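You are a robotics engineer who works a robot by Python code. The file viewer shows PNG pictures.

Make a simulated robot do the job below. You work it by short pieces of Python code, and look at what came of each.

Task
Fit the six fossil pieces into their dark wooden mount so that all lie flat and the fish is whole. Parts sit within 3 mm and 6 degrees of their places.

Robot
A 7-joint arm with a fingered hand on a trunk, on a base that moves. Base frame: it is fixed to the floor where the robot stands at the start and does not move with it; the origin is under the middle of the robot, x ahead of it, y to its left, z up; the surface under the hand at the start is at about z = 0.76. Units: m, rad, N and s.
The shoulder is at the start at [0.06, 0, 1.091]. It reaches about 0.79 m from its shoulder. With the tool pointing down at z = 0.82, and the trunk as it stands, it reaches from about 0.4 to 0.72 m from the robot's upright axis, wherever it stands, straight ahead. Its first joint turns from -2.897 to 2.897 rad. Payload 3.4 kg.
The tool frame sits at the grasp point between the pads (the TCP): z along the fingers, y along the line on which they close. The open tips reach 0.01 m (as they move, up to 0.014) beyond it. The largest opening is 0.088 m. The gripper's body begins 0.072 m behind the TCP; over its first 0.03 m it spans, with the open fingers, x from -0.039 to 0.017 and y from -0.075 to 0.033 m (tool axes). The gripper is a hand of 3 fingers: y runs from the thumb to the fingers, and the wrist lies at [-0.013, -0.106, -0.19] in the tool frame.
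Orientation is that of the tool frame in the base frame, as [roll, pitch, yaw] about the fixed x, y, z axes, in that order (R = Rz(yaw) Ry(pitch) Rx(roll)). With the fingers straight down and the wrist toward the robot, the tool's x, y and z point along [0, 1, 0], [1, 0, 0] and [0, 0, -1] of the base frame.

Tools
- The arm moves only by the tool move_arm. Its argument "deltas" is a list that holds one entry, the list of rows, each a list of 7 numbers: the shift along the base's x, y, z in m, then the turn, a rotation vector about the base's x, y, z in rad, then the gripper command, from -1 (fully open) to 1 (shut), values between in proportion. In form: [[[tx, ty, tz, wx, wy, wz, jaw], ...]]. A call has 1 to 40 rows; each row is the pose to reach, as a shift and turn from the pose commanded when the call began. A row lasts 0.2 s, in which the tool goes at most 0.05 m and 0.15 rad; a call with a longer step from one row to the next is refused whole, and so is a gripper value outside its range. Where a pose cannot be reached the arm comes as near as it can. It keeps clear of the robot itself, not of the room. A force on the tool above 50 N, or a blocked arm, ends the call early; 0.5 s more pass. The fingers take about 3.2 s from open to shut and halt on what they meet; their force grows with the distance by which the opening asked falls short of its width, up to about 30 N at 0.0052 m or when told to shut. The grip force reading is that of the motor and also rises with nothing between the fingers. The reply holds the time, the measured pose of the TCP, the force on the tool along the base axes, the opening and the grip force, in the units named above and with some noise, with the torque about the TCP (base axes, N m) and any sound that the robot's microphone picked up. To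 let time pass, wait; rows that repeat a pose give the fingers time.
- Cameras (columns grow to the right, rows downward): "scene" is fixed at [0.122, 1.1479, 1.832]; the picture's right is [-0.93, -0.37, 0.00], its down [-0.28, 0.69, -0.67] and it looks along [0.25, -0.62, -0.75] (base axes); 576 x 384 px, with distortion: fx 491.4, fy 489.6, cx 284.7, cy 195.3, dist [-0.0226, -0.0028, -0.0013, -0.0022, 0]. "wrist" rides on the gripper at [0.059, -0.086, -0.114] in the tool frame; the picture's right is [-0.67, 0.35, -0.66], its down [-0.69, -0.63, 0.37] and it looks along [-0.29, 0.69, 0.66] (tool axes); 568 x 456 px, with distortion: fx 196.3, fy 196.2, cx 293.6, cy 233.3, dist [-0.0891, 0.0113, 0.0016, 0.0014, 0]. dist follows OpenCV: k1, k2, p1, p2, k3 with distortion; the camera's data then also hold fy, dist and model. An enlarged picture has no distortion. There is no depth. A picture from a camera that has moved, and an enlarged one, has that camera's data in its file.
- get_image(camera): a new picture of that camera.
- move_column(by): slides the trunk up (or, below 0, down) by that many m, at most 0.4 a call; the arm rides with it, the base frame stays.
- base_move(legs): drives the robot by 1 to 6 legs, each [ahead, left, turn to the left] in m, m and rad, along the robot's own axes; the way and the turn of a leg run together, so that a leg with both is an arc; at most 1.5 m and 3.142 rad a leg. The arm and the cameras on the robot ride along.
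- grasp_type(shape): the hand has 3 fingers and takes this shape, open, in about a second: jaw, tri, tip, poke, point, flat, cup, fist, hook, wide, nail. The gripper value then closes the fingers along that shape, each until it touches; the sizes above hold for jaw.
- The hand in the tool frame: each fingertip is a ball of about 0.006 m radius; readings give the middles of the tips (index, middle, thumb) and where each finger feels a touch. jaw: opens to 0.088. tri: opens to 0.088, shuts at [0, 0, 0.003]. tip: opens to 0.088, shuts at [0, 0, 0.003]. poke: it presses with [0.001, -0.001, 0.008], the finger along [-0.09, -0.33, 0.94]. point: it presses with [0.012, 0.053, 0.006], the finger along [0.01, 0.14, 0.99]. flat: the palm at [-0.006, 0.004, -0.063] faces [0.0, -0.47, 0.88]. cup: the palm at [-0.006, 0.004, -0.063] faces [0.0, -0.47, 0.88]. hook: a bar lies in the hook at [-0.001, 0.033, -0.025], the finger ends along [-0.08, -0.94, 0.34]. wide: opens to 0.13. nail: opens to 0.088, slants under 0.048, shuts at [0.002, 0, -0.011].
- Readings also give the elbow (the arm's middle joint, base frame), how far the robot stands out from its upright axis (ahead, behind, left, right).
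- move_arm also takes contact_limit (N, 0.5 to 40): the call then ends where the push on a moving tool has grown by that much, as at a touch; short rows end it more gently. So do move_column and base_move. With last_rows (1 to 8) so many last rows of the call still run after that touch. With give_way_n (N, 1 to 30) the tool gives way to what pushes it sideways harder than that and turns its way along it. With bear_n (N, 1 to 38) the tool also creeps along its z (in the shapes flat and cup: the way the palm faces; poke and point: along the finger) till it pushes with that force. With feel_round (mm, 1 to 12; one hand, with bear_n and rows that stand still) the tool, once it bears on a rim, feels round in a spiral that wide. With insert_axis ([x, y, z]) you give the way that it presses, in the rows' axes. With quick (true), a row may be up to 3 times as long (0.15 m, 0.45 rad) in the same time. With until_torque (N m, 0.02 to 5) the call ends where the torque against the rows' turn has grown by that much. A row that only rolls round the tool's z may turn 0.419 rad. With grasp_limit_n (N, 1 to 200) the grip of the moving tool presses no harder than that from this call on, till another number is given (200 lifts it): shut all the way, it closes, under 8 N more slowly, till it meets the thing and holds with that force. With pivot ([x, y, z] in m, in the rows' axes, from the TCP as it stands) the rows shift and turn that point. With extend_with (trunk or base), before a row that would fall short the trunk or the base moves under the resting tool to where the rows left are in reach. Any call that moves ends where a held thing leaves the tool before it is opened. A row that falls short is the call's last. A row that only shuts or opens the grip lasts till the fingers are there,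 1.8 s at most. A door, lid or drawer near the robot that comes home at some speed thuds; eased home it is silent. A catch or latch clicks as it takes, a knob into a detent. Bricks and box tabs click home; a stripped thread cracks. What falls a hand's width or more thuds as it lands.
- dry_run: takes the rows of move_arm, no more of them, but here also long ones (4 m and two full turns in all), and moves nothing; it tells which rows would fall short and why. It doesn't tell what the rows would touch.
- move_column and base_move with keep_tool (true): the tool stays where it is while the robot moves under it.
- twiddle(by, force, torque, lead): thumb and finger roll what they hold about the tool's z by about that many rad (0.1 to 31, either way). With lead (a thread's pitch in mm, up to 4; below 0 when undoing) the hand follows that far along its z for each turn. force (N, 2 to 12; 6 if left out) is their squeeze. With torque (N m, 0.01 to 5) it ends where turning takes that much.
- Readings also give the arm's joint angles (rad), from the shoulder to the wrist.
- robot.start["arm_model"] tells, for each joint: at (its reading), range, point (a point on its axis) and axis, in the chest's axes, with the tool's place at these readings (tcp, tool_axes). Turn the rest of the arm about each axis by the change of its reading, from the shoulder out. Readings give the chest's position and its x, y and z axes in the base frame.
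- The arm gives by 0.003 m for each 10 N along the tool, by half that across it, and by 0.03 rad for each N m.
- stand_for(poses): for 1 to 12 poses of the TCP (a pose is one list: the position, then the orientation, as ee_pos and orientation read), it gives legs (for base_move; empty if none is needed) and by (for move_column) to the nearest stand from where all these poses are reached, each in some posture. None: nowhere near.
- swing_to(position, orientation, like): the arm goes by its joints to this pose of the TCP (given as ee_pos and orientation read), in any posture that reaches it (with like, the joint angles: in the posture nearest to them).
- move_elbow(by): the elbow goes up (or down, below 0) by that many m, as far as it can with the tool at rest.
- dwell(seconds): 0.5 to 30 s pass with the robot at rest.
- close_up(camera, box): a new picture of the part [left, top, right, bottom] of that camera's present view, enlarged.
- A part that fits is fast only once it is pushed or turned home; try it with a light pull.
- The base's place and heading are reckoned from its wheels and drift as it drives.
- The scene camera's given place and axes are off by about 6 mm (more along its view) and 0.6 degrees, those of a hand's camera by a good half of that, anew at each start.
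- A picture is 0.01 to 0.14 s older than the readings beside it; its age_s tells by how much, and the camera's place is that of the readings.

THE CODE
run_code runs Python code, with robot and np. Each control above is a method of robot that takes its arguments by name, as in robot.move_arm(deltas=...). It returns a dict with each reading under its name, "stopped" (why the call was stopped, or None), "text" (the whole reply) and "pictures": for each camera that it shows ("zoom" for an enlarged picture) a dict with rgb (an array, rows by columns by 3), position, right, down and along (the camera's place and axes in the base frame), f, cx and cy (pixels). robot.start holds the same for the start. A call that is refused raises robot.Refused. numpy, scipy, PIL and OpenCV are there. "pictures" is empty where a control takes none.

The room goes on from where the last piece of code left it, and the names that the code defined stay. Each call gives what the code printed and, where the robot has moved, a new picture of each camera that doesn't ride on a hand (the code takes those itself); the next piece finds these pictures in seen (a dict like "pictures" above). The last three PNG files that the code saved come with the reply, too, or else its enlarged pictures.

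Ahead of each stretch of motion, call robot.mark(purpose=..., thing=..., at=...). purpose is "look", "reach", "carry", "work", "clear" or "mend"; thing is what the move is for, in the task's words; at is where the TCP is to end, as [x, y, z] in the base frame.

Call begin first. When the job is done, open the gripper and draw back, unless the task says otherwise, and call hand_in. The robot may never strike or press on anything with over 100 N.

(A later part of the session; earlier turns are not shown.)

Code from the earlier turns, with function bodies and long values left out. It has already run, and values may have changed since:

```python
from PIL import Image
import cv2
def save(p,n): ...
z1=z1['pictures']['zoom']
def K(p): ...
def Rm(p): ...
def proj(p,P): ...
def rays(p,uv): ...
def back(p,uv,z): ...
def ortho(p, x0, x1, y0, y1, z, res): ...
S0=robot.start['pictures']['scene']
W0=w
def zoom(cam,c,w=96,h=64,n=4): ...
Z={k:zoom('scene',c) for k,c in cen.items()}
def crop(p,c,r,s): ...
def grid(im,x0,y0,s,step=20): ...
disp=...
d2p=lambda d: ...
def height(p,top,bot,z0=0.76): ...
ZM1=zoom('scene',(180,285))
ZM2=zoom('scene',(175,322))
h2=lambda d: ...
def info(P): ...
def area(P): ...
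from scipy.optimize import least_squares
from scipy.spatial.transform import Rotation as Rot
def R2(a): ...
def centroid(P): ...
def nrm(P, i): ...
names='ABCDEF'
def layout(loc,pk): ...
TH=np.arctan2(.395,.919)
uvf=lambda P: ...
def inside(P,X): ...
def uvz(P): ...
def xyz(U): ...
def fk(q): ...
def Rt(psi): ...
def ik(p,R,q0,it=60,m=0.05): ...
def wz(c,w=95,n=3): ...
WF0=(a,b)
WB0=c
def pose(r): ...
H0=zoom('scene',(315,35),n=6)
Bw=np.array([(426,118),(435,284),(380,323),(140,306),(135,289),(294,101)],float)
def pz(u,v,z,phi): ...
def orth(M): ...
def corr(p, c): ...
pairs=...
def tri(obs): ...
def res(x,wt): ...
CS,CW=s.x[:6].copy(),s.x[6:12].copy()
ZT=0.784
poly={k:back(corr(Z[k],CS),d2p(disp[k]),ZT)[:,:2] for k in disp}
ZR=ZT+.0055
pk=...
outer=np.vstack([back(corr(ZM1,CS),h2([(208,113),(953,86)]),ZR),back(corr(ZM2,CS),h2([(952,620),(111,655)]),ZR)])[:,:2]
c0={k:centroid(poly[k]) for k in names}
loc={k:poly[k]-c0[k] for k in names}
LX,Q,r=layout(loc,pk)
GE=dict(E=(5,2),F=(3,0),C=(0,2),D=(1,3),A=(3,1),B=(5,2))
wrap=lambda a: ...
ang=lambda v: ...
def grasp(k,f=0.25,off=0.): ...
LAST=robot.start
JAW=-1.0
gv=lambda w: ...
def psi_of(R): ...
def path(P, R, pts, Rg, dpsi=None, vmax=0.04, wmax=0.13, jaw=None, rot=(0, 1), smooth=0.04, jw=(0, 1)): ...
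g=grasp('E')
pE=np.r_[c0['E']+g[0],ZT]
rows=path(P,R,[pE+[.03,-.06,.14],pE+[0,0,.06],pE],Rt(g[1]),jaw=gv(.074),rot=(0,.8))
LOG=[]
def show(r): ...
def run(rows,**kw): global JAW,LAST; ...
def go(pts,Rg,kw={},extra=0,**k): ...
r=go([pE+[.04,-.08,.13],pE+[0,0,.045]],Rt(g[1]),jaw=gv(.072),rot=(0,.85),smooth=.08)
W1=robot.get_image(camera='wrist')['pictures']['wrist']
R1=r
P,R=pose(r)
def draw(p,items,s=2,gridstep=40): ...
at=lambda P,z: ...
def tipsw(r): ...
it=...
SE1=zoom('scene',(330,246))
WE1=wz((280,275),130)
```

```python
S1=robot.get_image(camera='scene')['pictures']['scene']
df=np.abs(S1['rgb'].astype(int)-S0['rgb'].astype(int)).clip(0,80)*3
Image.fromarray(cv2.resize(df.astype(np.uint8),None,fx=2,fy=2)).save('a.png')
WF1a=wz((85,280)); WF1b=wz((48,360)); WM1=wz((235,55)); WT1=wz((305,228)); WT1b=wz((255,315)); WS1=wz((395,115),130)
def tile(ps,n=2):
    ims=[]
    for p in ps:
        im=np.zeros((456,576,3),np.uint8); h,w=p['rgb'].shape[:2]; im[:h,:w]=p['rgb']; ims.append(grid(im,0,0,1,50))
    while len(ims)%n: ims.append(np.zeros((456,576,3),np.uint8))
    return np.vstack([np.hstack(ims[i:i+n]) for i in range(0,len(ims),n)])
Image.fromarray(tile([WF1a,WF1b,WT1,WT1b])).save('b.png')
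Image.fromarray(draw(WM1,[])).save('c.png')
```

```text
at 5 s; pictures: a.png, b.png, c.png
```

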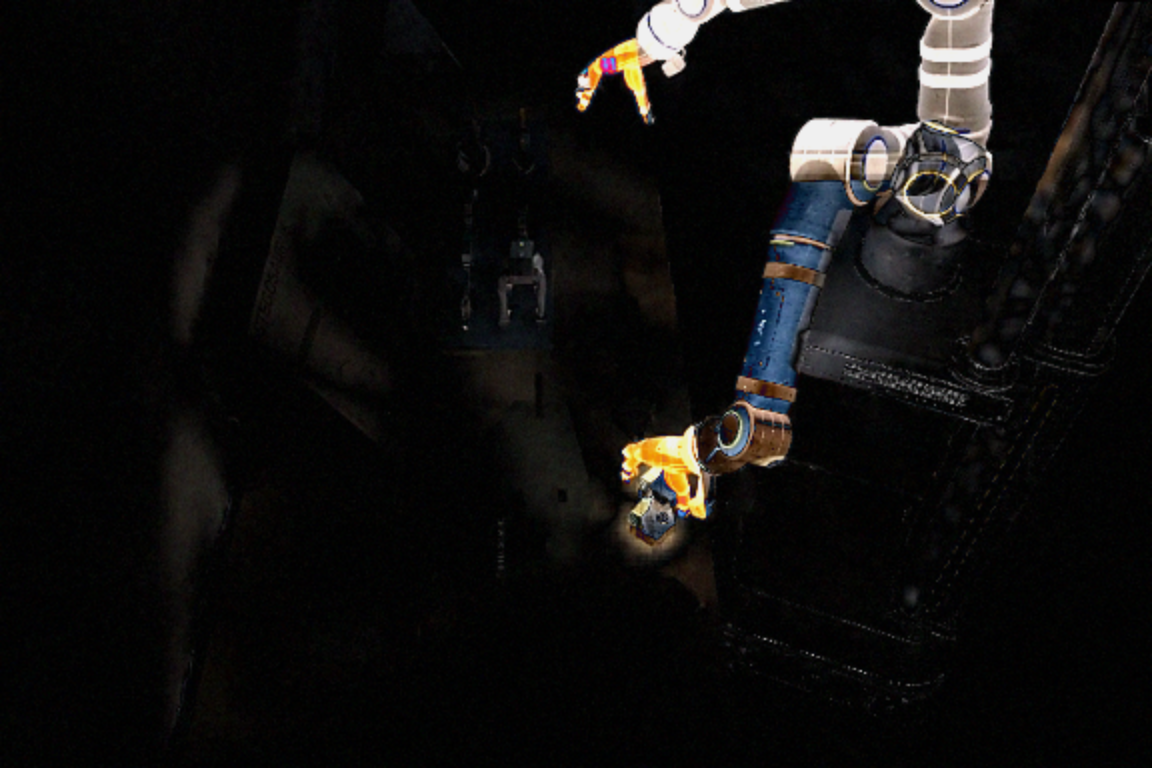

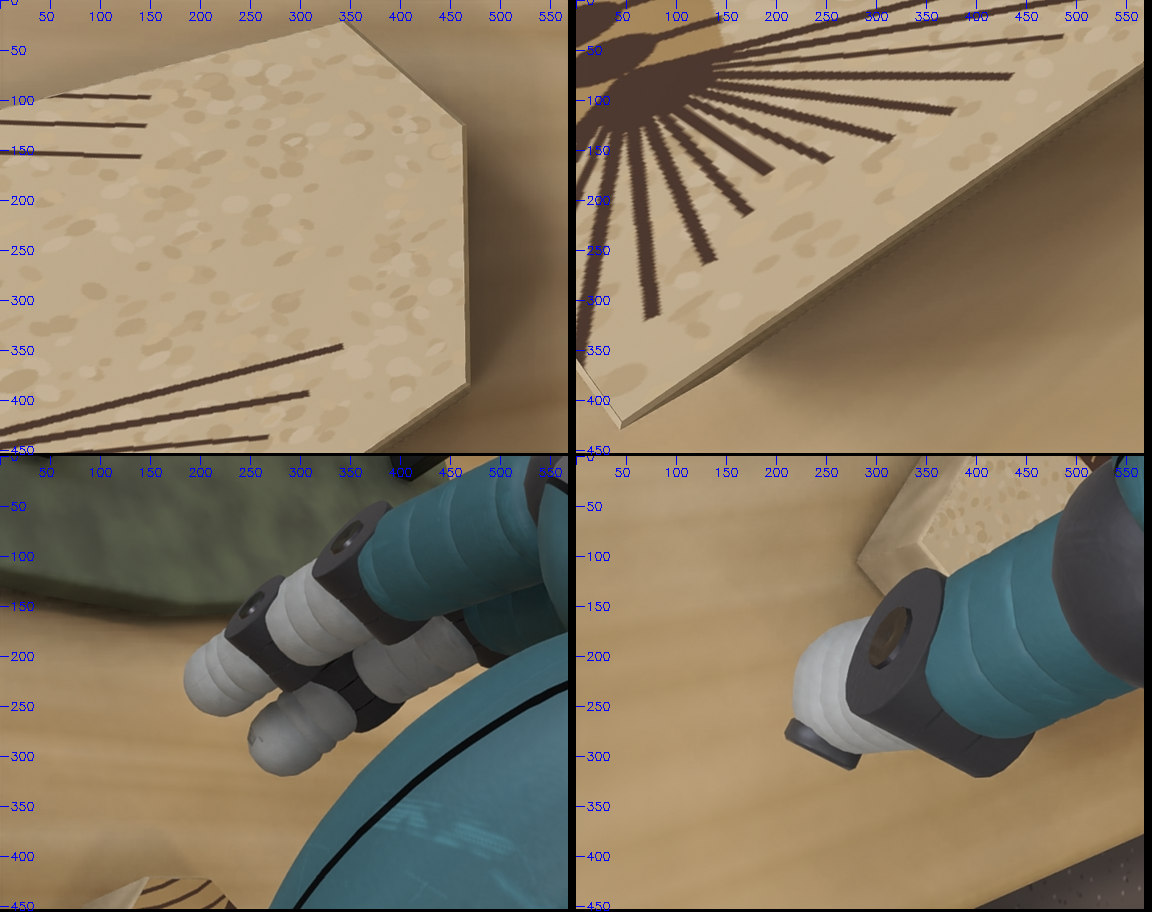

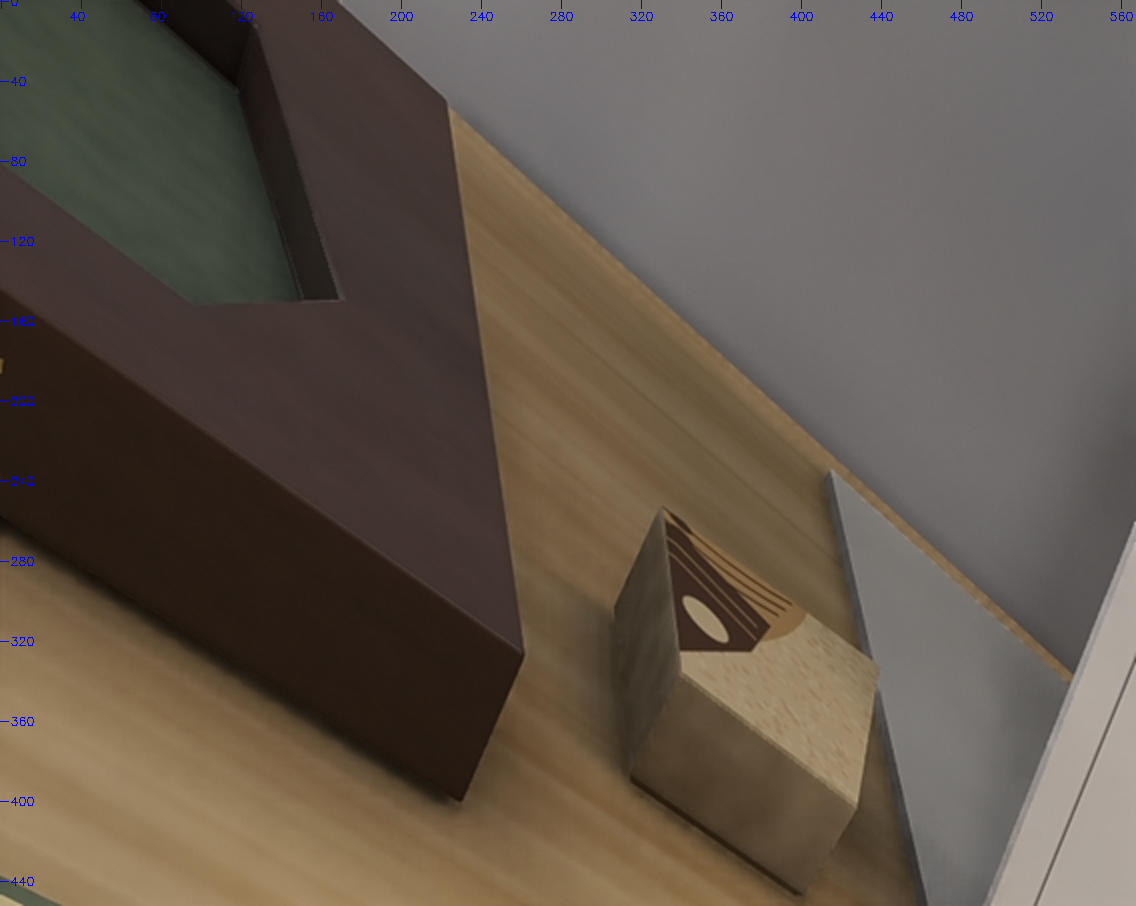

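```python
def Tn(r,w):
    P,R=pose(r); return R.T@(w['position']-P),orth(Rm(w))@R
tn=[Tn(robot.start,W0),Tn(R1,W1)]
TNp=np.mean([t[0] for t in tn],0); TNR=orth(np.mean([t[1] for t in tn],0))
def tool_of(w):
    R=orth(Rm(w)).T@TNR; return w['position']-R@TNp,R
def vcorr(w,c):
    q=dict(w); P,_=tool_of(w); D=cv2.Rodrigues(np.array(c[3:6],float))[0]
    q['position']=P+c[:3]+D@(w['position']-P); q['right'],q['down'],q['along']=orth(Rm(w))@D.T; return q
# points: list of (observations [(picture, view or -1, uv, sigma)], height class)
PTS=[]
for n,(a_,b_,c_,d_,w_) in enumerate(pairs): PTS.append(([(a_,-1,b_,.5/w_),(c_,0,d_,.5/w_)],'top' if n>=12 else None))
for i,(p_,uv) in {0:(WF1a,(346,21)),1:(WF1a,(464,125)),2:(WF1a,(468,384)),3:(WF1b,(45,425))}.items(): PTS.append(([(Z['F'],-1,d2p(disp['F'][i]),.7),(p_,1,np.array(uv,float),2)],'top'))
for i,uv in enumerate([(880,666),(857,803),(681,671),(663,508)]): PTS.append(([(Z['A'],-1,d2p(disp['A'][i]),.7),(WM1,1,h2(uv),1)],'top'))
for a_,b_ in [((345,238),(256,25)),((656,186),(343,299)),((806,272),(196,305)),((208,113),(447,99)),((953,86),(524,653))]: PTS.append(([(ZM1,-1,h2(a_),.5),(WM1,1,h2(b_),.7)],'rim'))
for a_,b_ in [((592,465),(436,590)),((447,361),(592,322)),((446,304),(682,325))]: PTS.append(([(SE1,-1,h2(a_),1),(WE1,1,h2(b_),1)],'top'))
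VIEWS=[W0,W1]
ft0=np.array([[0.005,0.049,0.002],[-0.009,0.05,0.003],[0.0003,-0.05,0.001]]); ft1=np.array(R1['fingertips'])
TIPS=[(0,ft0[0],[(H0,-1,h2((289,607)),1),(WF0[1],0,(197,249),2)]),(0,ft0[1],[(WF0[1],0,(257,312),2)]),(0,ft0[2],[(H0,-1,h2((682,680)),1),(WF0[0],0,(226,252),4)]),
(1,ft1[0],[(SE1,-1,h2((380,305)),1),(WT1,1,(220,224),2)]),(1,ft1[1],[(SE1,-1,h2((418,264)),1.5),(WT1,1,(286,283),2)]),(1,ft1[2],[(SE1,-1,h2((711,502)),1),(WT1b,1,(274,238),4)])]
def ba(verbose=True):
    nv=len(VIEWS)
    def cam(p,v,x): return corr(p,x[:6]) if v<0 else corr(vcorr(p,x[14+6*v:20+6*v]),x[6:12])
    x0=np.r_[CS,CW,ZT,ZR,np.zeros(6*nv)]; o=len(x0)
    X0=[tri([(cam(p,v,x0),uv) for p,v,uv,s in ob]) for ob,_ in PTS]
    def res(x):
        X=x[o:].reshape(-1,3); r=[]
        for (v,ft,ob),dX in zip(TIPS,X[len(PTS):]):
            P,R=tool_of(vcorr(VIEWS[v],x[14+6*v:20+6*v])); T=P+R@(ft+dX)
            for p,vv,uv,s in ob: r+=list((proj(cam(p,vv,x),T)[0]-uv)/s)
            r+=list(dX/.0007)
        for (ob,cl),Xi in zip(PTS,X):
            for p,v,uv,s in ob: r+=list((proj(cam(p,v,x),Xi)[0]-uv)/s)
            if cl: r.append((Xi[2]-x[12 if cl=='top' else 13])/.0003)
        r+=list(x[:6]/[.006,.006,.012,.01,.01,.01])+list(x[6:12]/[.004,.004,.007,.006,.006,.006])+list((x[14:o].reshape(-1,6)/[.0015,.0015,.0015,.003,.003,.003]).ravel())
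        return np.array(r)
    s=least_squares(res,np.r_[x0,np.ravel(X0),np.zeros(3*len(TIPS))],x_scale=1e-3,loss='soft_l1',f_scale=2)
    if verbose:
        print('CS',(s.x[:6]*1e3).round(1),'CW',(s.x[6:12]*1e3).round(1),'ZT,ZR',s.x[12:14].round(4)); print((s.x[14:o].reshape(-1,6)*1e3).round(1)); print('rms',s.fun.std().round(2),'max',np.abs(s.fun).max().round(1))
        print('tips',(s.x[o:].reshape(-1,3)[len(PTS):]*1e3).round(1).tolist())
    return s.x,s.x[o:].reshape(-1,3)
xb,Xb=ba(); print(uvz(Xb[:len(PTS)]).round(4)[12:])
```

```text
CS [ 0.1 -5.8 -5.1 -1.5  9.6  2.1] CW [ 4.2  4.1  5.7 -1.4  2.1  0.8] ZT,ZR [0.7836 0.7896]
[[ 0.4  0.2 -0.4 -1.7 -1.  -0. ]
 [-0.5 -0.   0.2  1.5 -0.3 -0.1]]
rms 0.47 max 1.8
tips [[0.5, 0.0, -0.1], [-0.2, 0.2, -0.3], [-0.1, -0.5, 0.4], [-0.6, -0.7, 0.4], [0.4, 0.4, -0.3], [0.2, 0.6, -0.0]]
[[ 0.4753 -0.1096  0.7835]
 [ 0.4165 -0.1255  0.7837]
 [ 0.4155 -0.0776  0.7836]
 [ 0.4192 -0.0748  0.7836]
 [ 0.4728 -0.0798  0.7836]
 [ 0.5099 -0.0016  0.7836]
 [ 0.4661 -0.0207  0.7837]
 [ 0.4585  0.3944  0.7834]
 [ 0.4439  0.382   0.7837]
 [ 0.4109  0.3785  0.7837]
 [ 0.3836  0.4149  0.7836]
 [ 0.8251  0.2044  0.7836]
 [ 0.7661  0.2197  0.7837]
 [ 0.7661  0.2568  0.7837]
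 [ 0.818   0.2546  0.7835]
 [ 0.8497  0.3263  0.7895]
 [ 0.7856  0.3152  0.7897]
 [ 0.7522  0.3366  0.7896]
 [ 0.8833  0.2937  0.7895]
 [ 0.7245  0.2911  0.7896]
 [ 0.415   0.2721  0.7836]
 [ 0.4446  0.2434  0.7836]
 [ 0.4439  0.228   0.7836]]
at 5 s; pictures: none, as the robot has not moved
```

```python
CS,CW,ZT,ZR=xb[:6].copy(),xb[6:12].copy(),xb[12],xb[13]
poly={k:back(corr(Z[k],CS),d2p(disp[k]),ZT)[:,:2] for k in disp}
poly['B']=back(corr(vcorr(WB0,xb[14:20]),CW),Bw,ZT)[:,:2]
poly['F'][:4]=Xb[19:23,:2]; poly['A']=Xb[23:27,:2]; poly['C'][:2]=Xb[17:19,:2]
pk=np.vstack([back(corr(ZM1,CS),h2([(345,238),(656,186),(806,272)]),ZR),back(corr(ZM2,CS),h2([(836,368),(725,507),(338,502),(308,182)]),ZR)])[:,:2]
outer=np.vstack([back(corr(ZM1,CS),h2([(208,113),(953,86)]),ZR),back(corr(ZM2,CS),h2([(952,620),(111,655)]),ZR)])[:,:2]
c0={k:centroid(poly[k]) for k in names}; loc={k:poly[k]-c0[k] for k in names}
LX,Q,r=layout(loc,pk); print(LX[18:],r.round(1)); print(info(outer))
def fit2(L,W):
    a,b=L-L.mean(0),W-W.mean(0); t=np.arctan2((a[:,0]*b[:,1]-a[:,1]*b[:,0]).sum(),(a*b).sum())
    c=W.mean(0)-R2(t)@L.mean(0); return c,t,((L@R2(t).T+c-W)*1e3).round(2)
cE,tE,e=fit2(loc['E'][3:6],Xb[32:35,:2]); print(uvf(cE-c0['E']),np.degrees(tE),e)
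g=grasp('E',f=.2,off=.001); print(g)
pE=np.r_[cE+R2(tE)@g[0],ZT-.0008]; RE=Rt(g[1]+tE); print(uvz(pE))
robot.mark(purpose='reach',thing='fossil piece with the jaw',at=pE.round(4).tolist())
r=go([pE+[0,0,.025],pE],RE,vmax=.018,smooth=.015,rot=(0,.6))
def look(sc=None,wc=(275,262),ww=130):
    global WW,WZ,SZ
    WW=robot.get_image(camera='wrist')['pictures']['wrist']; WZ=wz(wc,ww)
    P,R=pose(LAST)
    if sc is None: sc=proj(corr(S0,CS),P)[0]
    SZ=zoom('scene',sc); t=Tn(LAST,WW); tn.append(t); print('cam in tool',t[0].round(4),'tool by cam',uvz(tool_of(WW)[0]).round(4))
    return dict(r=LAST,W=WW,WZ=WZ,SZ=SZ)
V2=look()
it=[(at(loc['E']@R2(tE).T+cE,ZT),(255,0,0),1),(tipsw(LAST),(0,0,255),0)]
Image.fromarray(draw(corr(SZ,CS),it)).save('b.png'); Image.fromarray(draw(corr(WZ,CW),it)).save('c.png')
```

```text
[0.00088157 0.00142663] [-0.2 -0.1 -0.1 -0.2  0.3  0.1  0.1  0.3  0.1 -0.3 -0.3  0.1  0.  -0.
 -0.   0.  -0.2  0.   0.  -0.2 -0.1 -0.  -0.  -0.1  0.4  0.3  0.3  0.4
  0.  -0.4 -0.4  0.  -0.1  0.2  0.2 -0.1 -0.1 -0.3  0.4  0.2  0.  -0.2
  0.1 -0.4 -0.4 -0.1 -0.2  0.1 -0.   0.2  0.4  0.2  0.3 -0.  -0.2 -0.4
 -0.4  0.4  0.5 -0.2]
(array([158.8, 222.6, 158.8, 222.5]), array([90., 90., 90., 90.]), array([-155.8,  114.3,   24.2,  -65.8]))
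[-0.01734778 -0.05278209] -6.156505699624168 [[-0.04  0.05]
 [ 0.   -0.17]
 [ 0.04  0.12]]
(array([-0.00159778,  0.00158931]), np.float64(-0.32298476918803487), np.float64(0.05467072404775822), array([19. , 33. , 10. , 27.1]), np.float64(-5.7))
[[0.41178322 0.23534132 0.78279925]]
t 6.5 uvz [0.4116 0.234  0.7829] phi -47.8 zax [-0.006 -0.005 -1.   ] F [-0.1, -0.3, 0.3] M [0.0, -0.03, -0.06] w 0.0715 gf 0.0 stop None
  tips [[0.0057, 0.0426, 0.0025], [-0.0096, 0.0421, 0.0029], [-0.0001, -0.0433, 0.0027]] q [-0.949, 1.0, 0.405, 1.628, -1.211, 1.091, 2.517] elb [0.25  0.11  1.206] chest [-0.0003, 0.0012, 1.0906] {"joints allow a turn about the tool's z of": [1.571, -6.109]}
cam in tool [ 0.0581 -0.0862 -0.1124] tool by cam [[0.4103 0.2342 0.7835]]
at 6 s; pictures: scene, b.png, c.png
```

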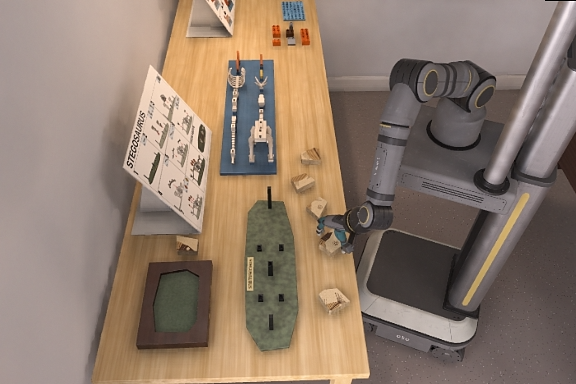

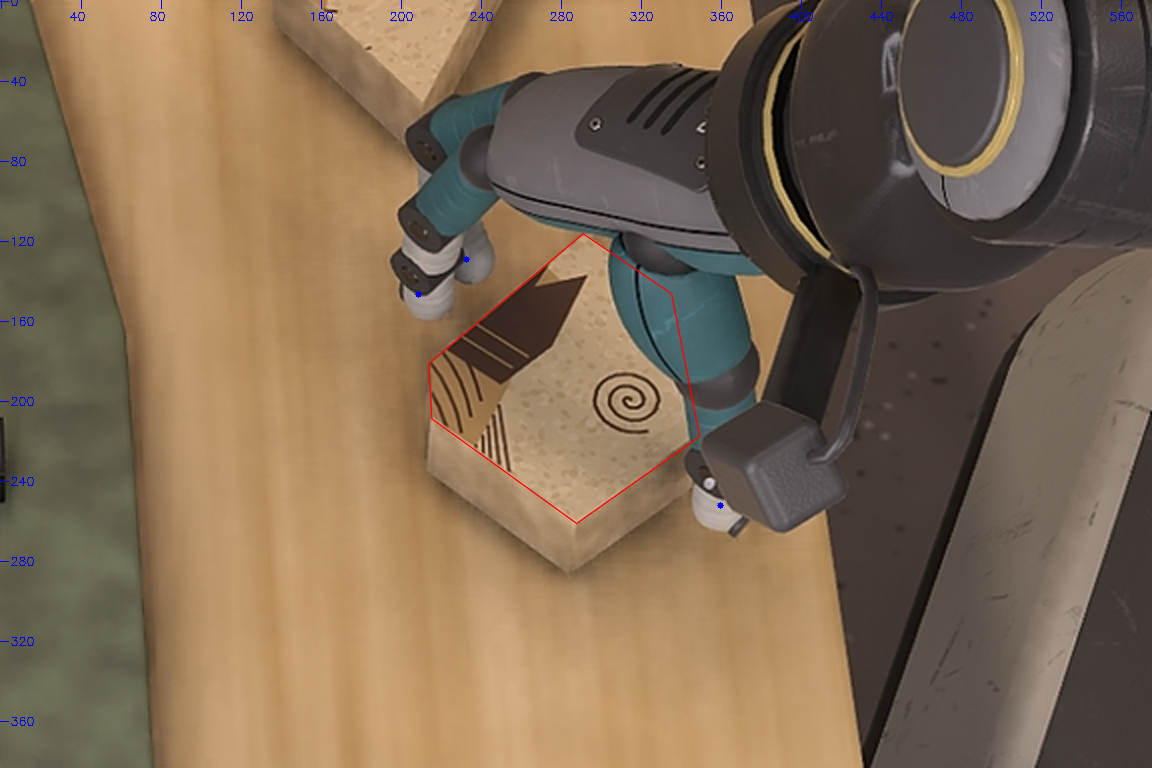

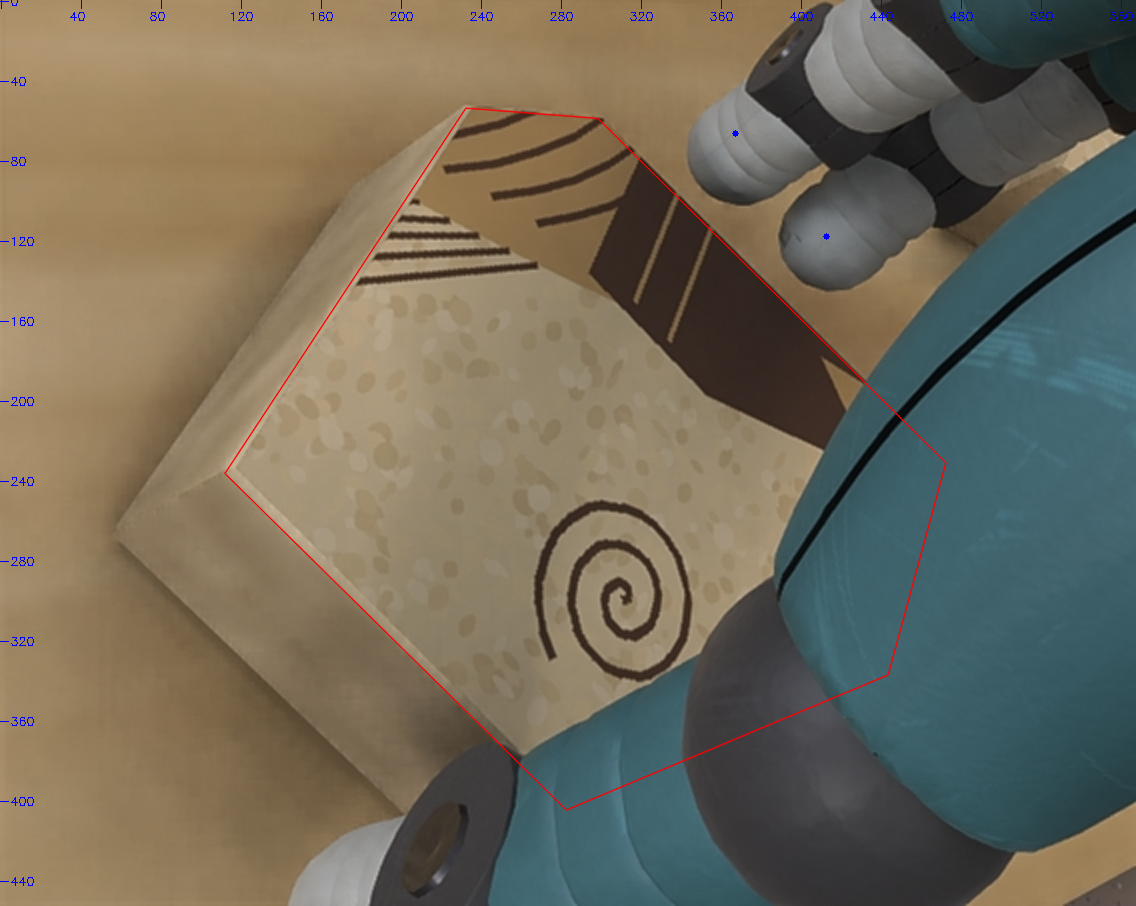

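```python
r=run([[0,0,0,0,0,0,1.0]],grasp_limit_n=14); print(r['text'])
V3=look()
it=[(at(loc['E']@R2(tE).T+cE,ZT),(255,0,0),1),(tipsw(LAST),(0,0,255),0)]
Image.fromarray(draw(corr(SZ,CS),it)).save('b.png'); Image.fromarray(draw(corr(WZ,CW),it)).save('c.png')
```

```text
t 8.2 uvz [0.4117 0.2339 0.7827] phi -47.8 zax [-0.005 -0.005 -1.   ] F [0.4, -0.4, 0.4] M [0.01, 0.04, 0.02] w 0.0485 gf 14.2 stop None
  tips [[0.0047, 0.0311, 0.0027], [-0.0111, 0.0322, 0.0026], [-0.0002, -0.0321, 0.0028]] q [-0.949, 1.0, 0.405, 1.628, -1.211, 1.091, 2.519] elb [0.25  0.11  1.206] chest [-0.0003, 0.0012, 1.0906] {'mean force': [-0.07, -0.13, 0.15], 'touch': [[0.0048, 0.0269, 0.0028], [-0.0102, 0.0274, 0.0028], [-0.0001, -0.0278, 0.0033]], "joints allow a turn about the tool's z of": [1.571, -6.109]}
time_s: 8.2
ee_pos: [0.2859, 0.3775, 0.7827]
orientation: [-3.139, 0.007, 1.143]
ft_force: [0.4, -0.4, 0.4]
mean force: [-0.07, -0.13, 0.15]
moment: [0.01, 0.04, 0.02]
gripper_width: 0.0485
grasp_force: 14.2
shape: jaw
fingertips: [[0.0047, 0.0311, 0.0027], [-0.0111, 0.0322, 0.0026], [-0.0002, -0.0321, 0.0028]]
touch: [[0.0048, 0.0269, 0.0028], [-0.0102, 0.0274, 0.0028], [-0.0001, -0.0278, 0.0033]]
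joint angles: [-0.949, 1.0, 0.405, 1.628, -1.211, 1.091, 2.519]
elbow: [0.186, 0.1997, 1.2063]
joints allow a turn about the tool's z of: [1.571, -6.109]
trunk travel left (down, up): [-0.564, 0.026]
robot x, y, heading: [0.0008, 0.0003, -0.001]
stands out: [0.337, 0.245, 0.493, 0.236]
chest position: [-0.0003, 0.0012, 1.0906]
chest axes: [[1.0, 0.0, 0.0005], [0.0, 1.0, -0.0014], [-0.0005, 0.0014, 1.0]]
cam in tool [ 0.0581 -0.0862 -0.1125] tool by cam [[0.4105 0.2341 0.7834]]
at 8 s; pictures: scene, b.png, c.png
```

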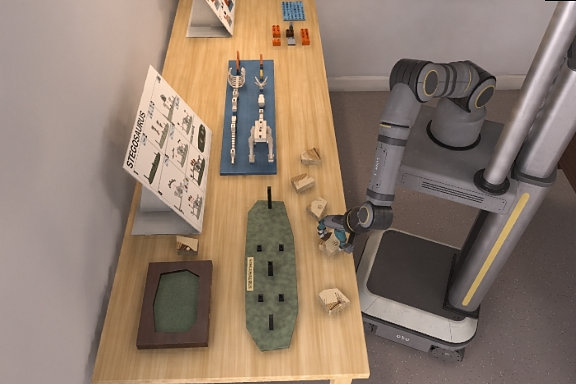

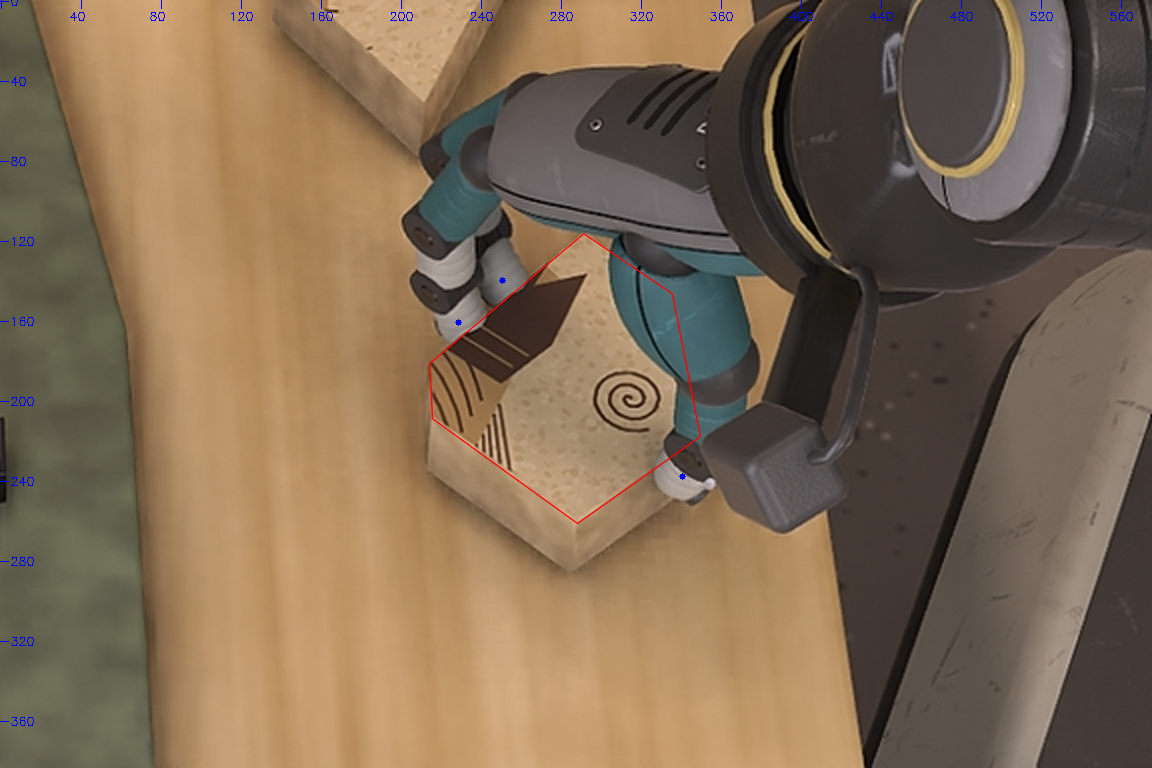

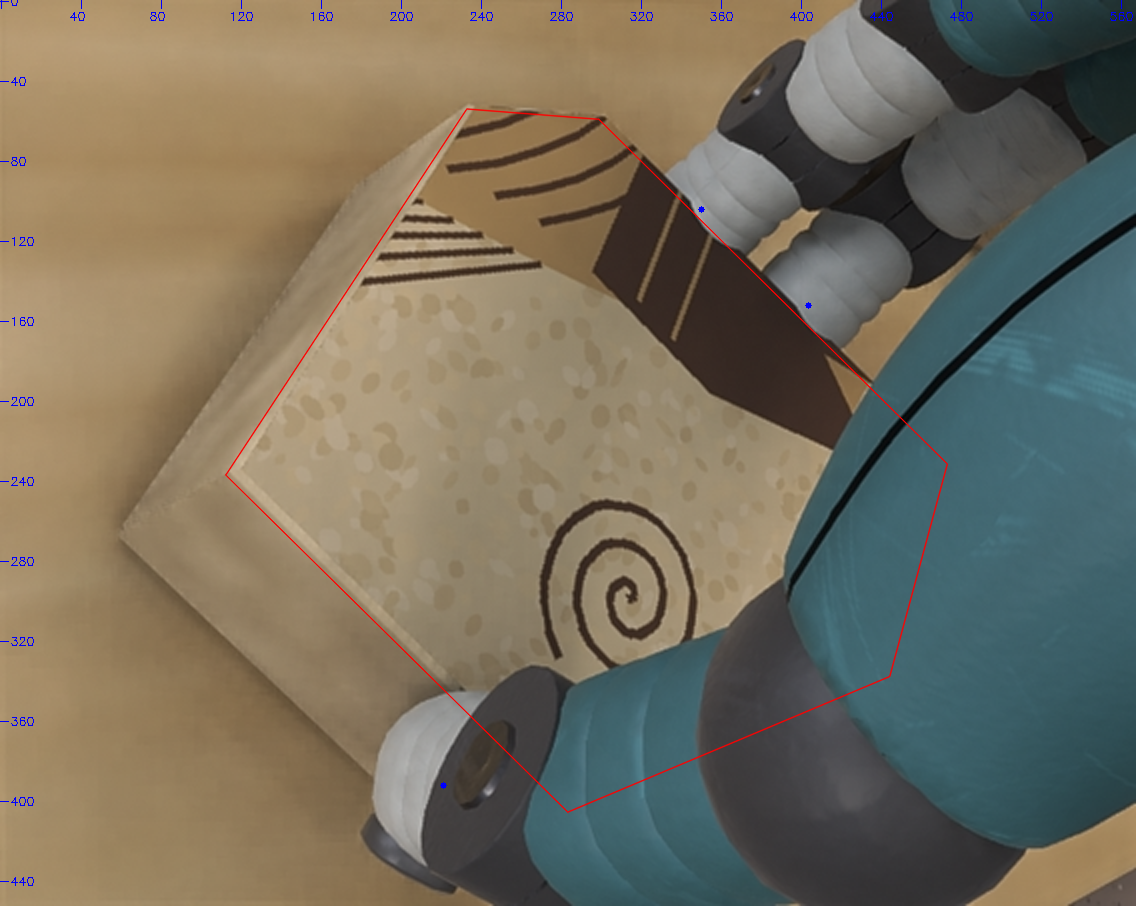

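```python
z1c=corr(z1,CS)
for t,b in [((509,115),(509,144)),((511,263),(511,297)),((481,208),(482,218))]: print(uvz(back(z1c,b,.774)).round(3),height(z1c,t,b,.774))
P,R=pose(LAST)
mid=xyz([.59,.29,.89])[0]
rows=path(P,R,[P+[0,0,.045],xyz([.49,.26,.885])[0],mid],Rt(TH),vmax=.035,rot=(.12,1),smooth=.035)
dr=robot.dry_run(deltas=[rows]); print(dr['text'])
iE=names.index('E')
robot.mark(purpose='carry',thing='fossil piece with the jaw',at=[*LX[3*iE:3*iE+2].round(4).tolist(),0.799])
if 'every row' in dr['text']:
    r=run(rows); V4=look()
    Image.fromarray(draw(WZ,[])).save('c.png')
```

```text
[[0.575 0.332 0.774]] (np.float64(0.0468), np.float64(0.8634736386477334))
[[0.575 0.48  0.774]] (np.float64(0.059000000000000004), np.float64(1.1148302924323608))
[[0.599 0.406 0.774]] (np.float64(0.0171), np.float64(0.38625968581258874))
every row is in reach
fingertips at the last pose, as now bent (base frame): [[0.453, 0.515, 0.886], [0.46, 0.502, 0.886], [0.398, 0.486, 0.886]]
t 10.8 uvz [0.5889 0.2895 0.8884] phi -0.1 zax [-0.005  0.003 -1.   ] F [-0.5, -0.6, -0.3] M [-0.01, 0.02, -0.02] w 0.0487 gf 14.2 stop None
  tips [[0.0047, 0.0311, 0.0027], [-0.0103, 0.0309, 0.0036], [-0.0002, -0.0321, 0.0028]] q [-0.703, 1.065, 0.565, 1.108, -1.246, 0.784, 1.288] elb [0.279 0.064 1.192] chest [-0.0007, 0.0004, 1.0903] {'touch': [[0.0047, 0.0272, 0.0033], [-0.01, 0.0287, 0.0044], [-0.0003, -0.0267, 0.0029]], "joints allow a turn about the tool's z of": [0.524, -1.396]}
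cam in tool [ 0.0589 -0.0847 -0.1135] tool by cam [[0.5894 0.2896 0.89  ]]
at 11 s; pictures: scene, c.png
```

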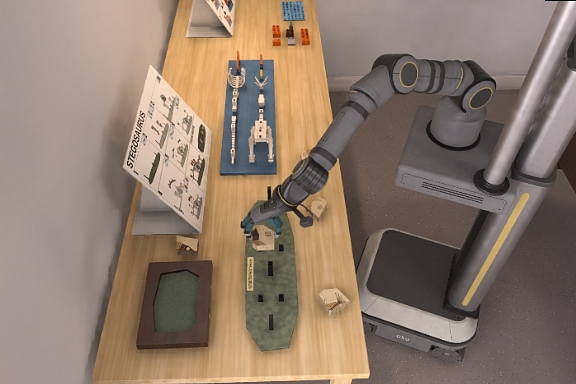

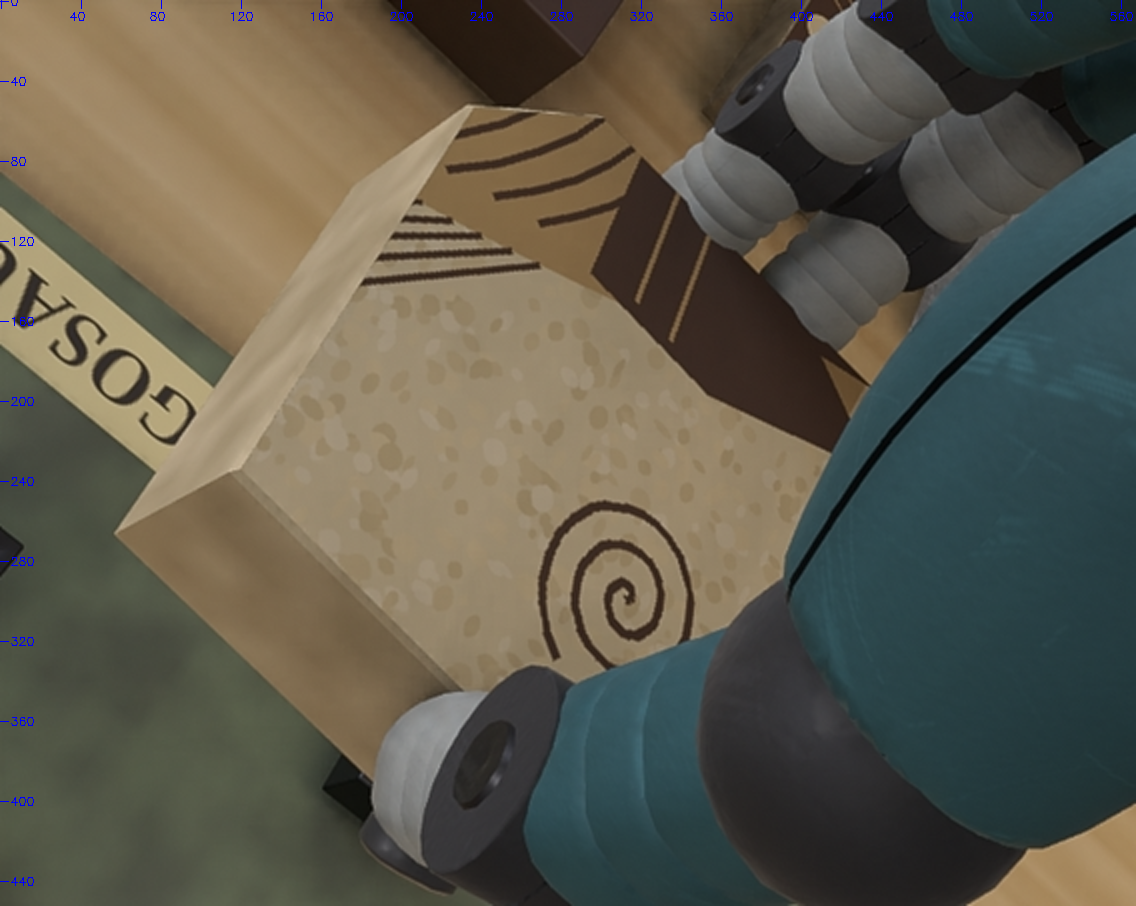

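```python
r=robot.base_move(legs=[[0.071,0.256,0.407]],keep_tool=True); LAST=r; show(r); print(r['text'])
b=r['robot x, y, heading']; print(uvf(b[:2]),np.degrees(b[2]-TH))
V5=look()
it=[(at(poly[k],ZT),(255,0,0),1) for k in 'ABCDF']+[(at(pk,ZR),(0,255,0),1),(at(outer,ZR),(0,255,0),1),(tipsw(LAST),(0,0,255),0)]
Image.fromarray(draw(corr(WW,CW),it)).save('a.png'); Image.fromarray(draw(corr(SZ,CS),it)).save('b.png')
```

```text
t 16.8 uvz [0.589  0.2916 0.888 ] phi -0.2 zax [-0.001  0.004 -1.   ] F [-0.3, -0.1, -1.1] M [0.01, -0.01, 0.0] w 0.0483 gf 14.1 stop None
  tips [[0.0044, 0.0303, 0.0034], [-0.009, 0.0313, 0.003], [-0.0003, -0.0318, 0.0021]] q [0.173, 0.344, 0.316, 2.272, -2.176, 0.194, 2.229] elb [0.301 0.227 1.327] chest [0.0153, 0.2647, 1.0918] {'touch': [[0.0037, 0.0271, 0.003], [-0.0088, 0.0277, 0.0033], [-0.0002, -0.028, 0.0017]]}
time_s: 16.8
ee_pos: [0.426, 0.5005, 0.888]
orientation: [3.141, -0.004, 1.974]
ft_force: [-0.3, -0.1, -1.1]
moment: [0.01, -0.01, 0.0]
gripper_width: 0.0483
grasp_force: 14.1
shape: jaw
fingertips: [[0.0044, 0.0303, 0.0034], [-0.009, 0.0313, 0.003], [-0.0003, -0.0318, 0.0021]]
touch: [[0.0037, 0.0271, 0.003], [-0.0088, 0.0277, 0.0033], [-0.0002, -0.028, 0.0017]]
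joint angles: [0.173, 0.344, 0.316, 2.272, -2.176, 0.194, 2.229]
elbow: [0.1866, 0.3274, 1.3274]
trunk travel left (down, up): [-0.565, 0.025]
robot x, y, heading: [0.0151, 0.2676, 0.406]
stands out: [0.527, 0.264, 0.265, 0.268]
chest position: [0.0153, 0.2647, 1.0918]
chest axes: [[0.9177, 0.3974, 0.0002], [-0.3974, 0.9177, -0.0006], [-0.0004, 0.0004, 1.0]]
[0.11954388 0.23988962] 0.0033271490768823223
cam in tool [ 0.06   -0.0845 -0.1137] tool by cam [[0.5899 0.2927 0.89  ]]
at 17 s; pictures: scene, a.png, b.png
```

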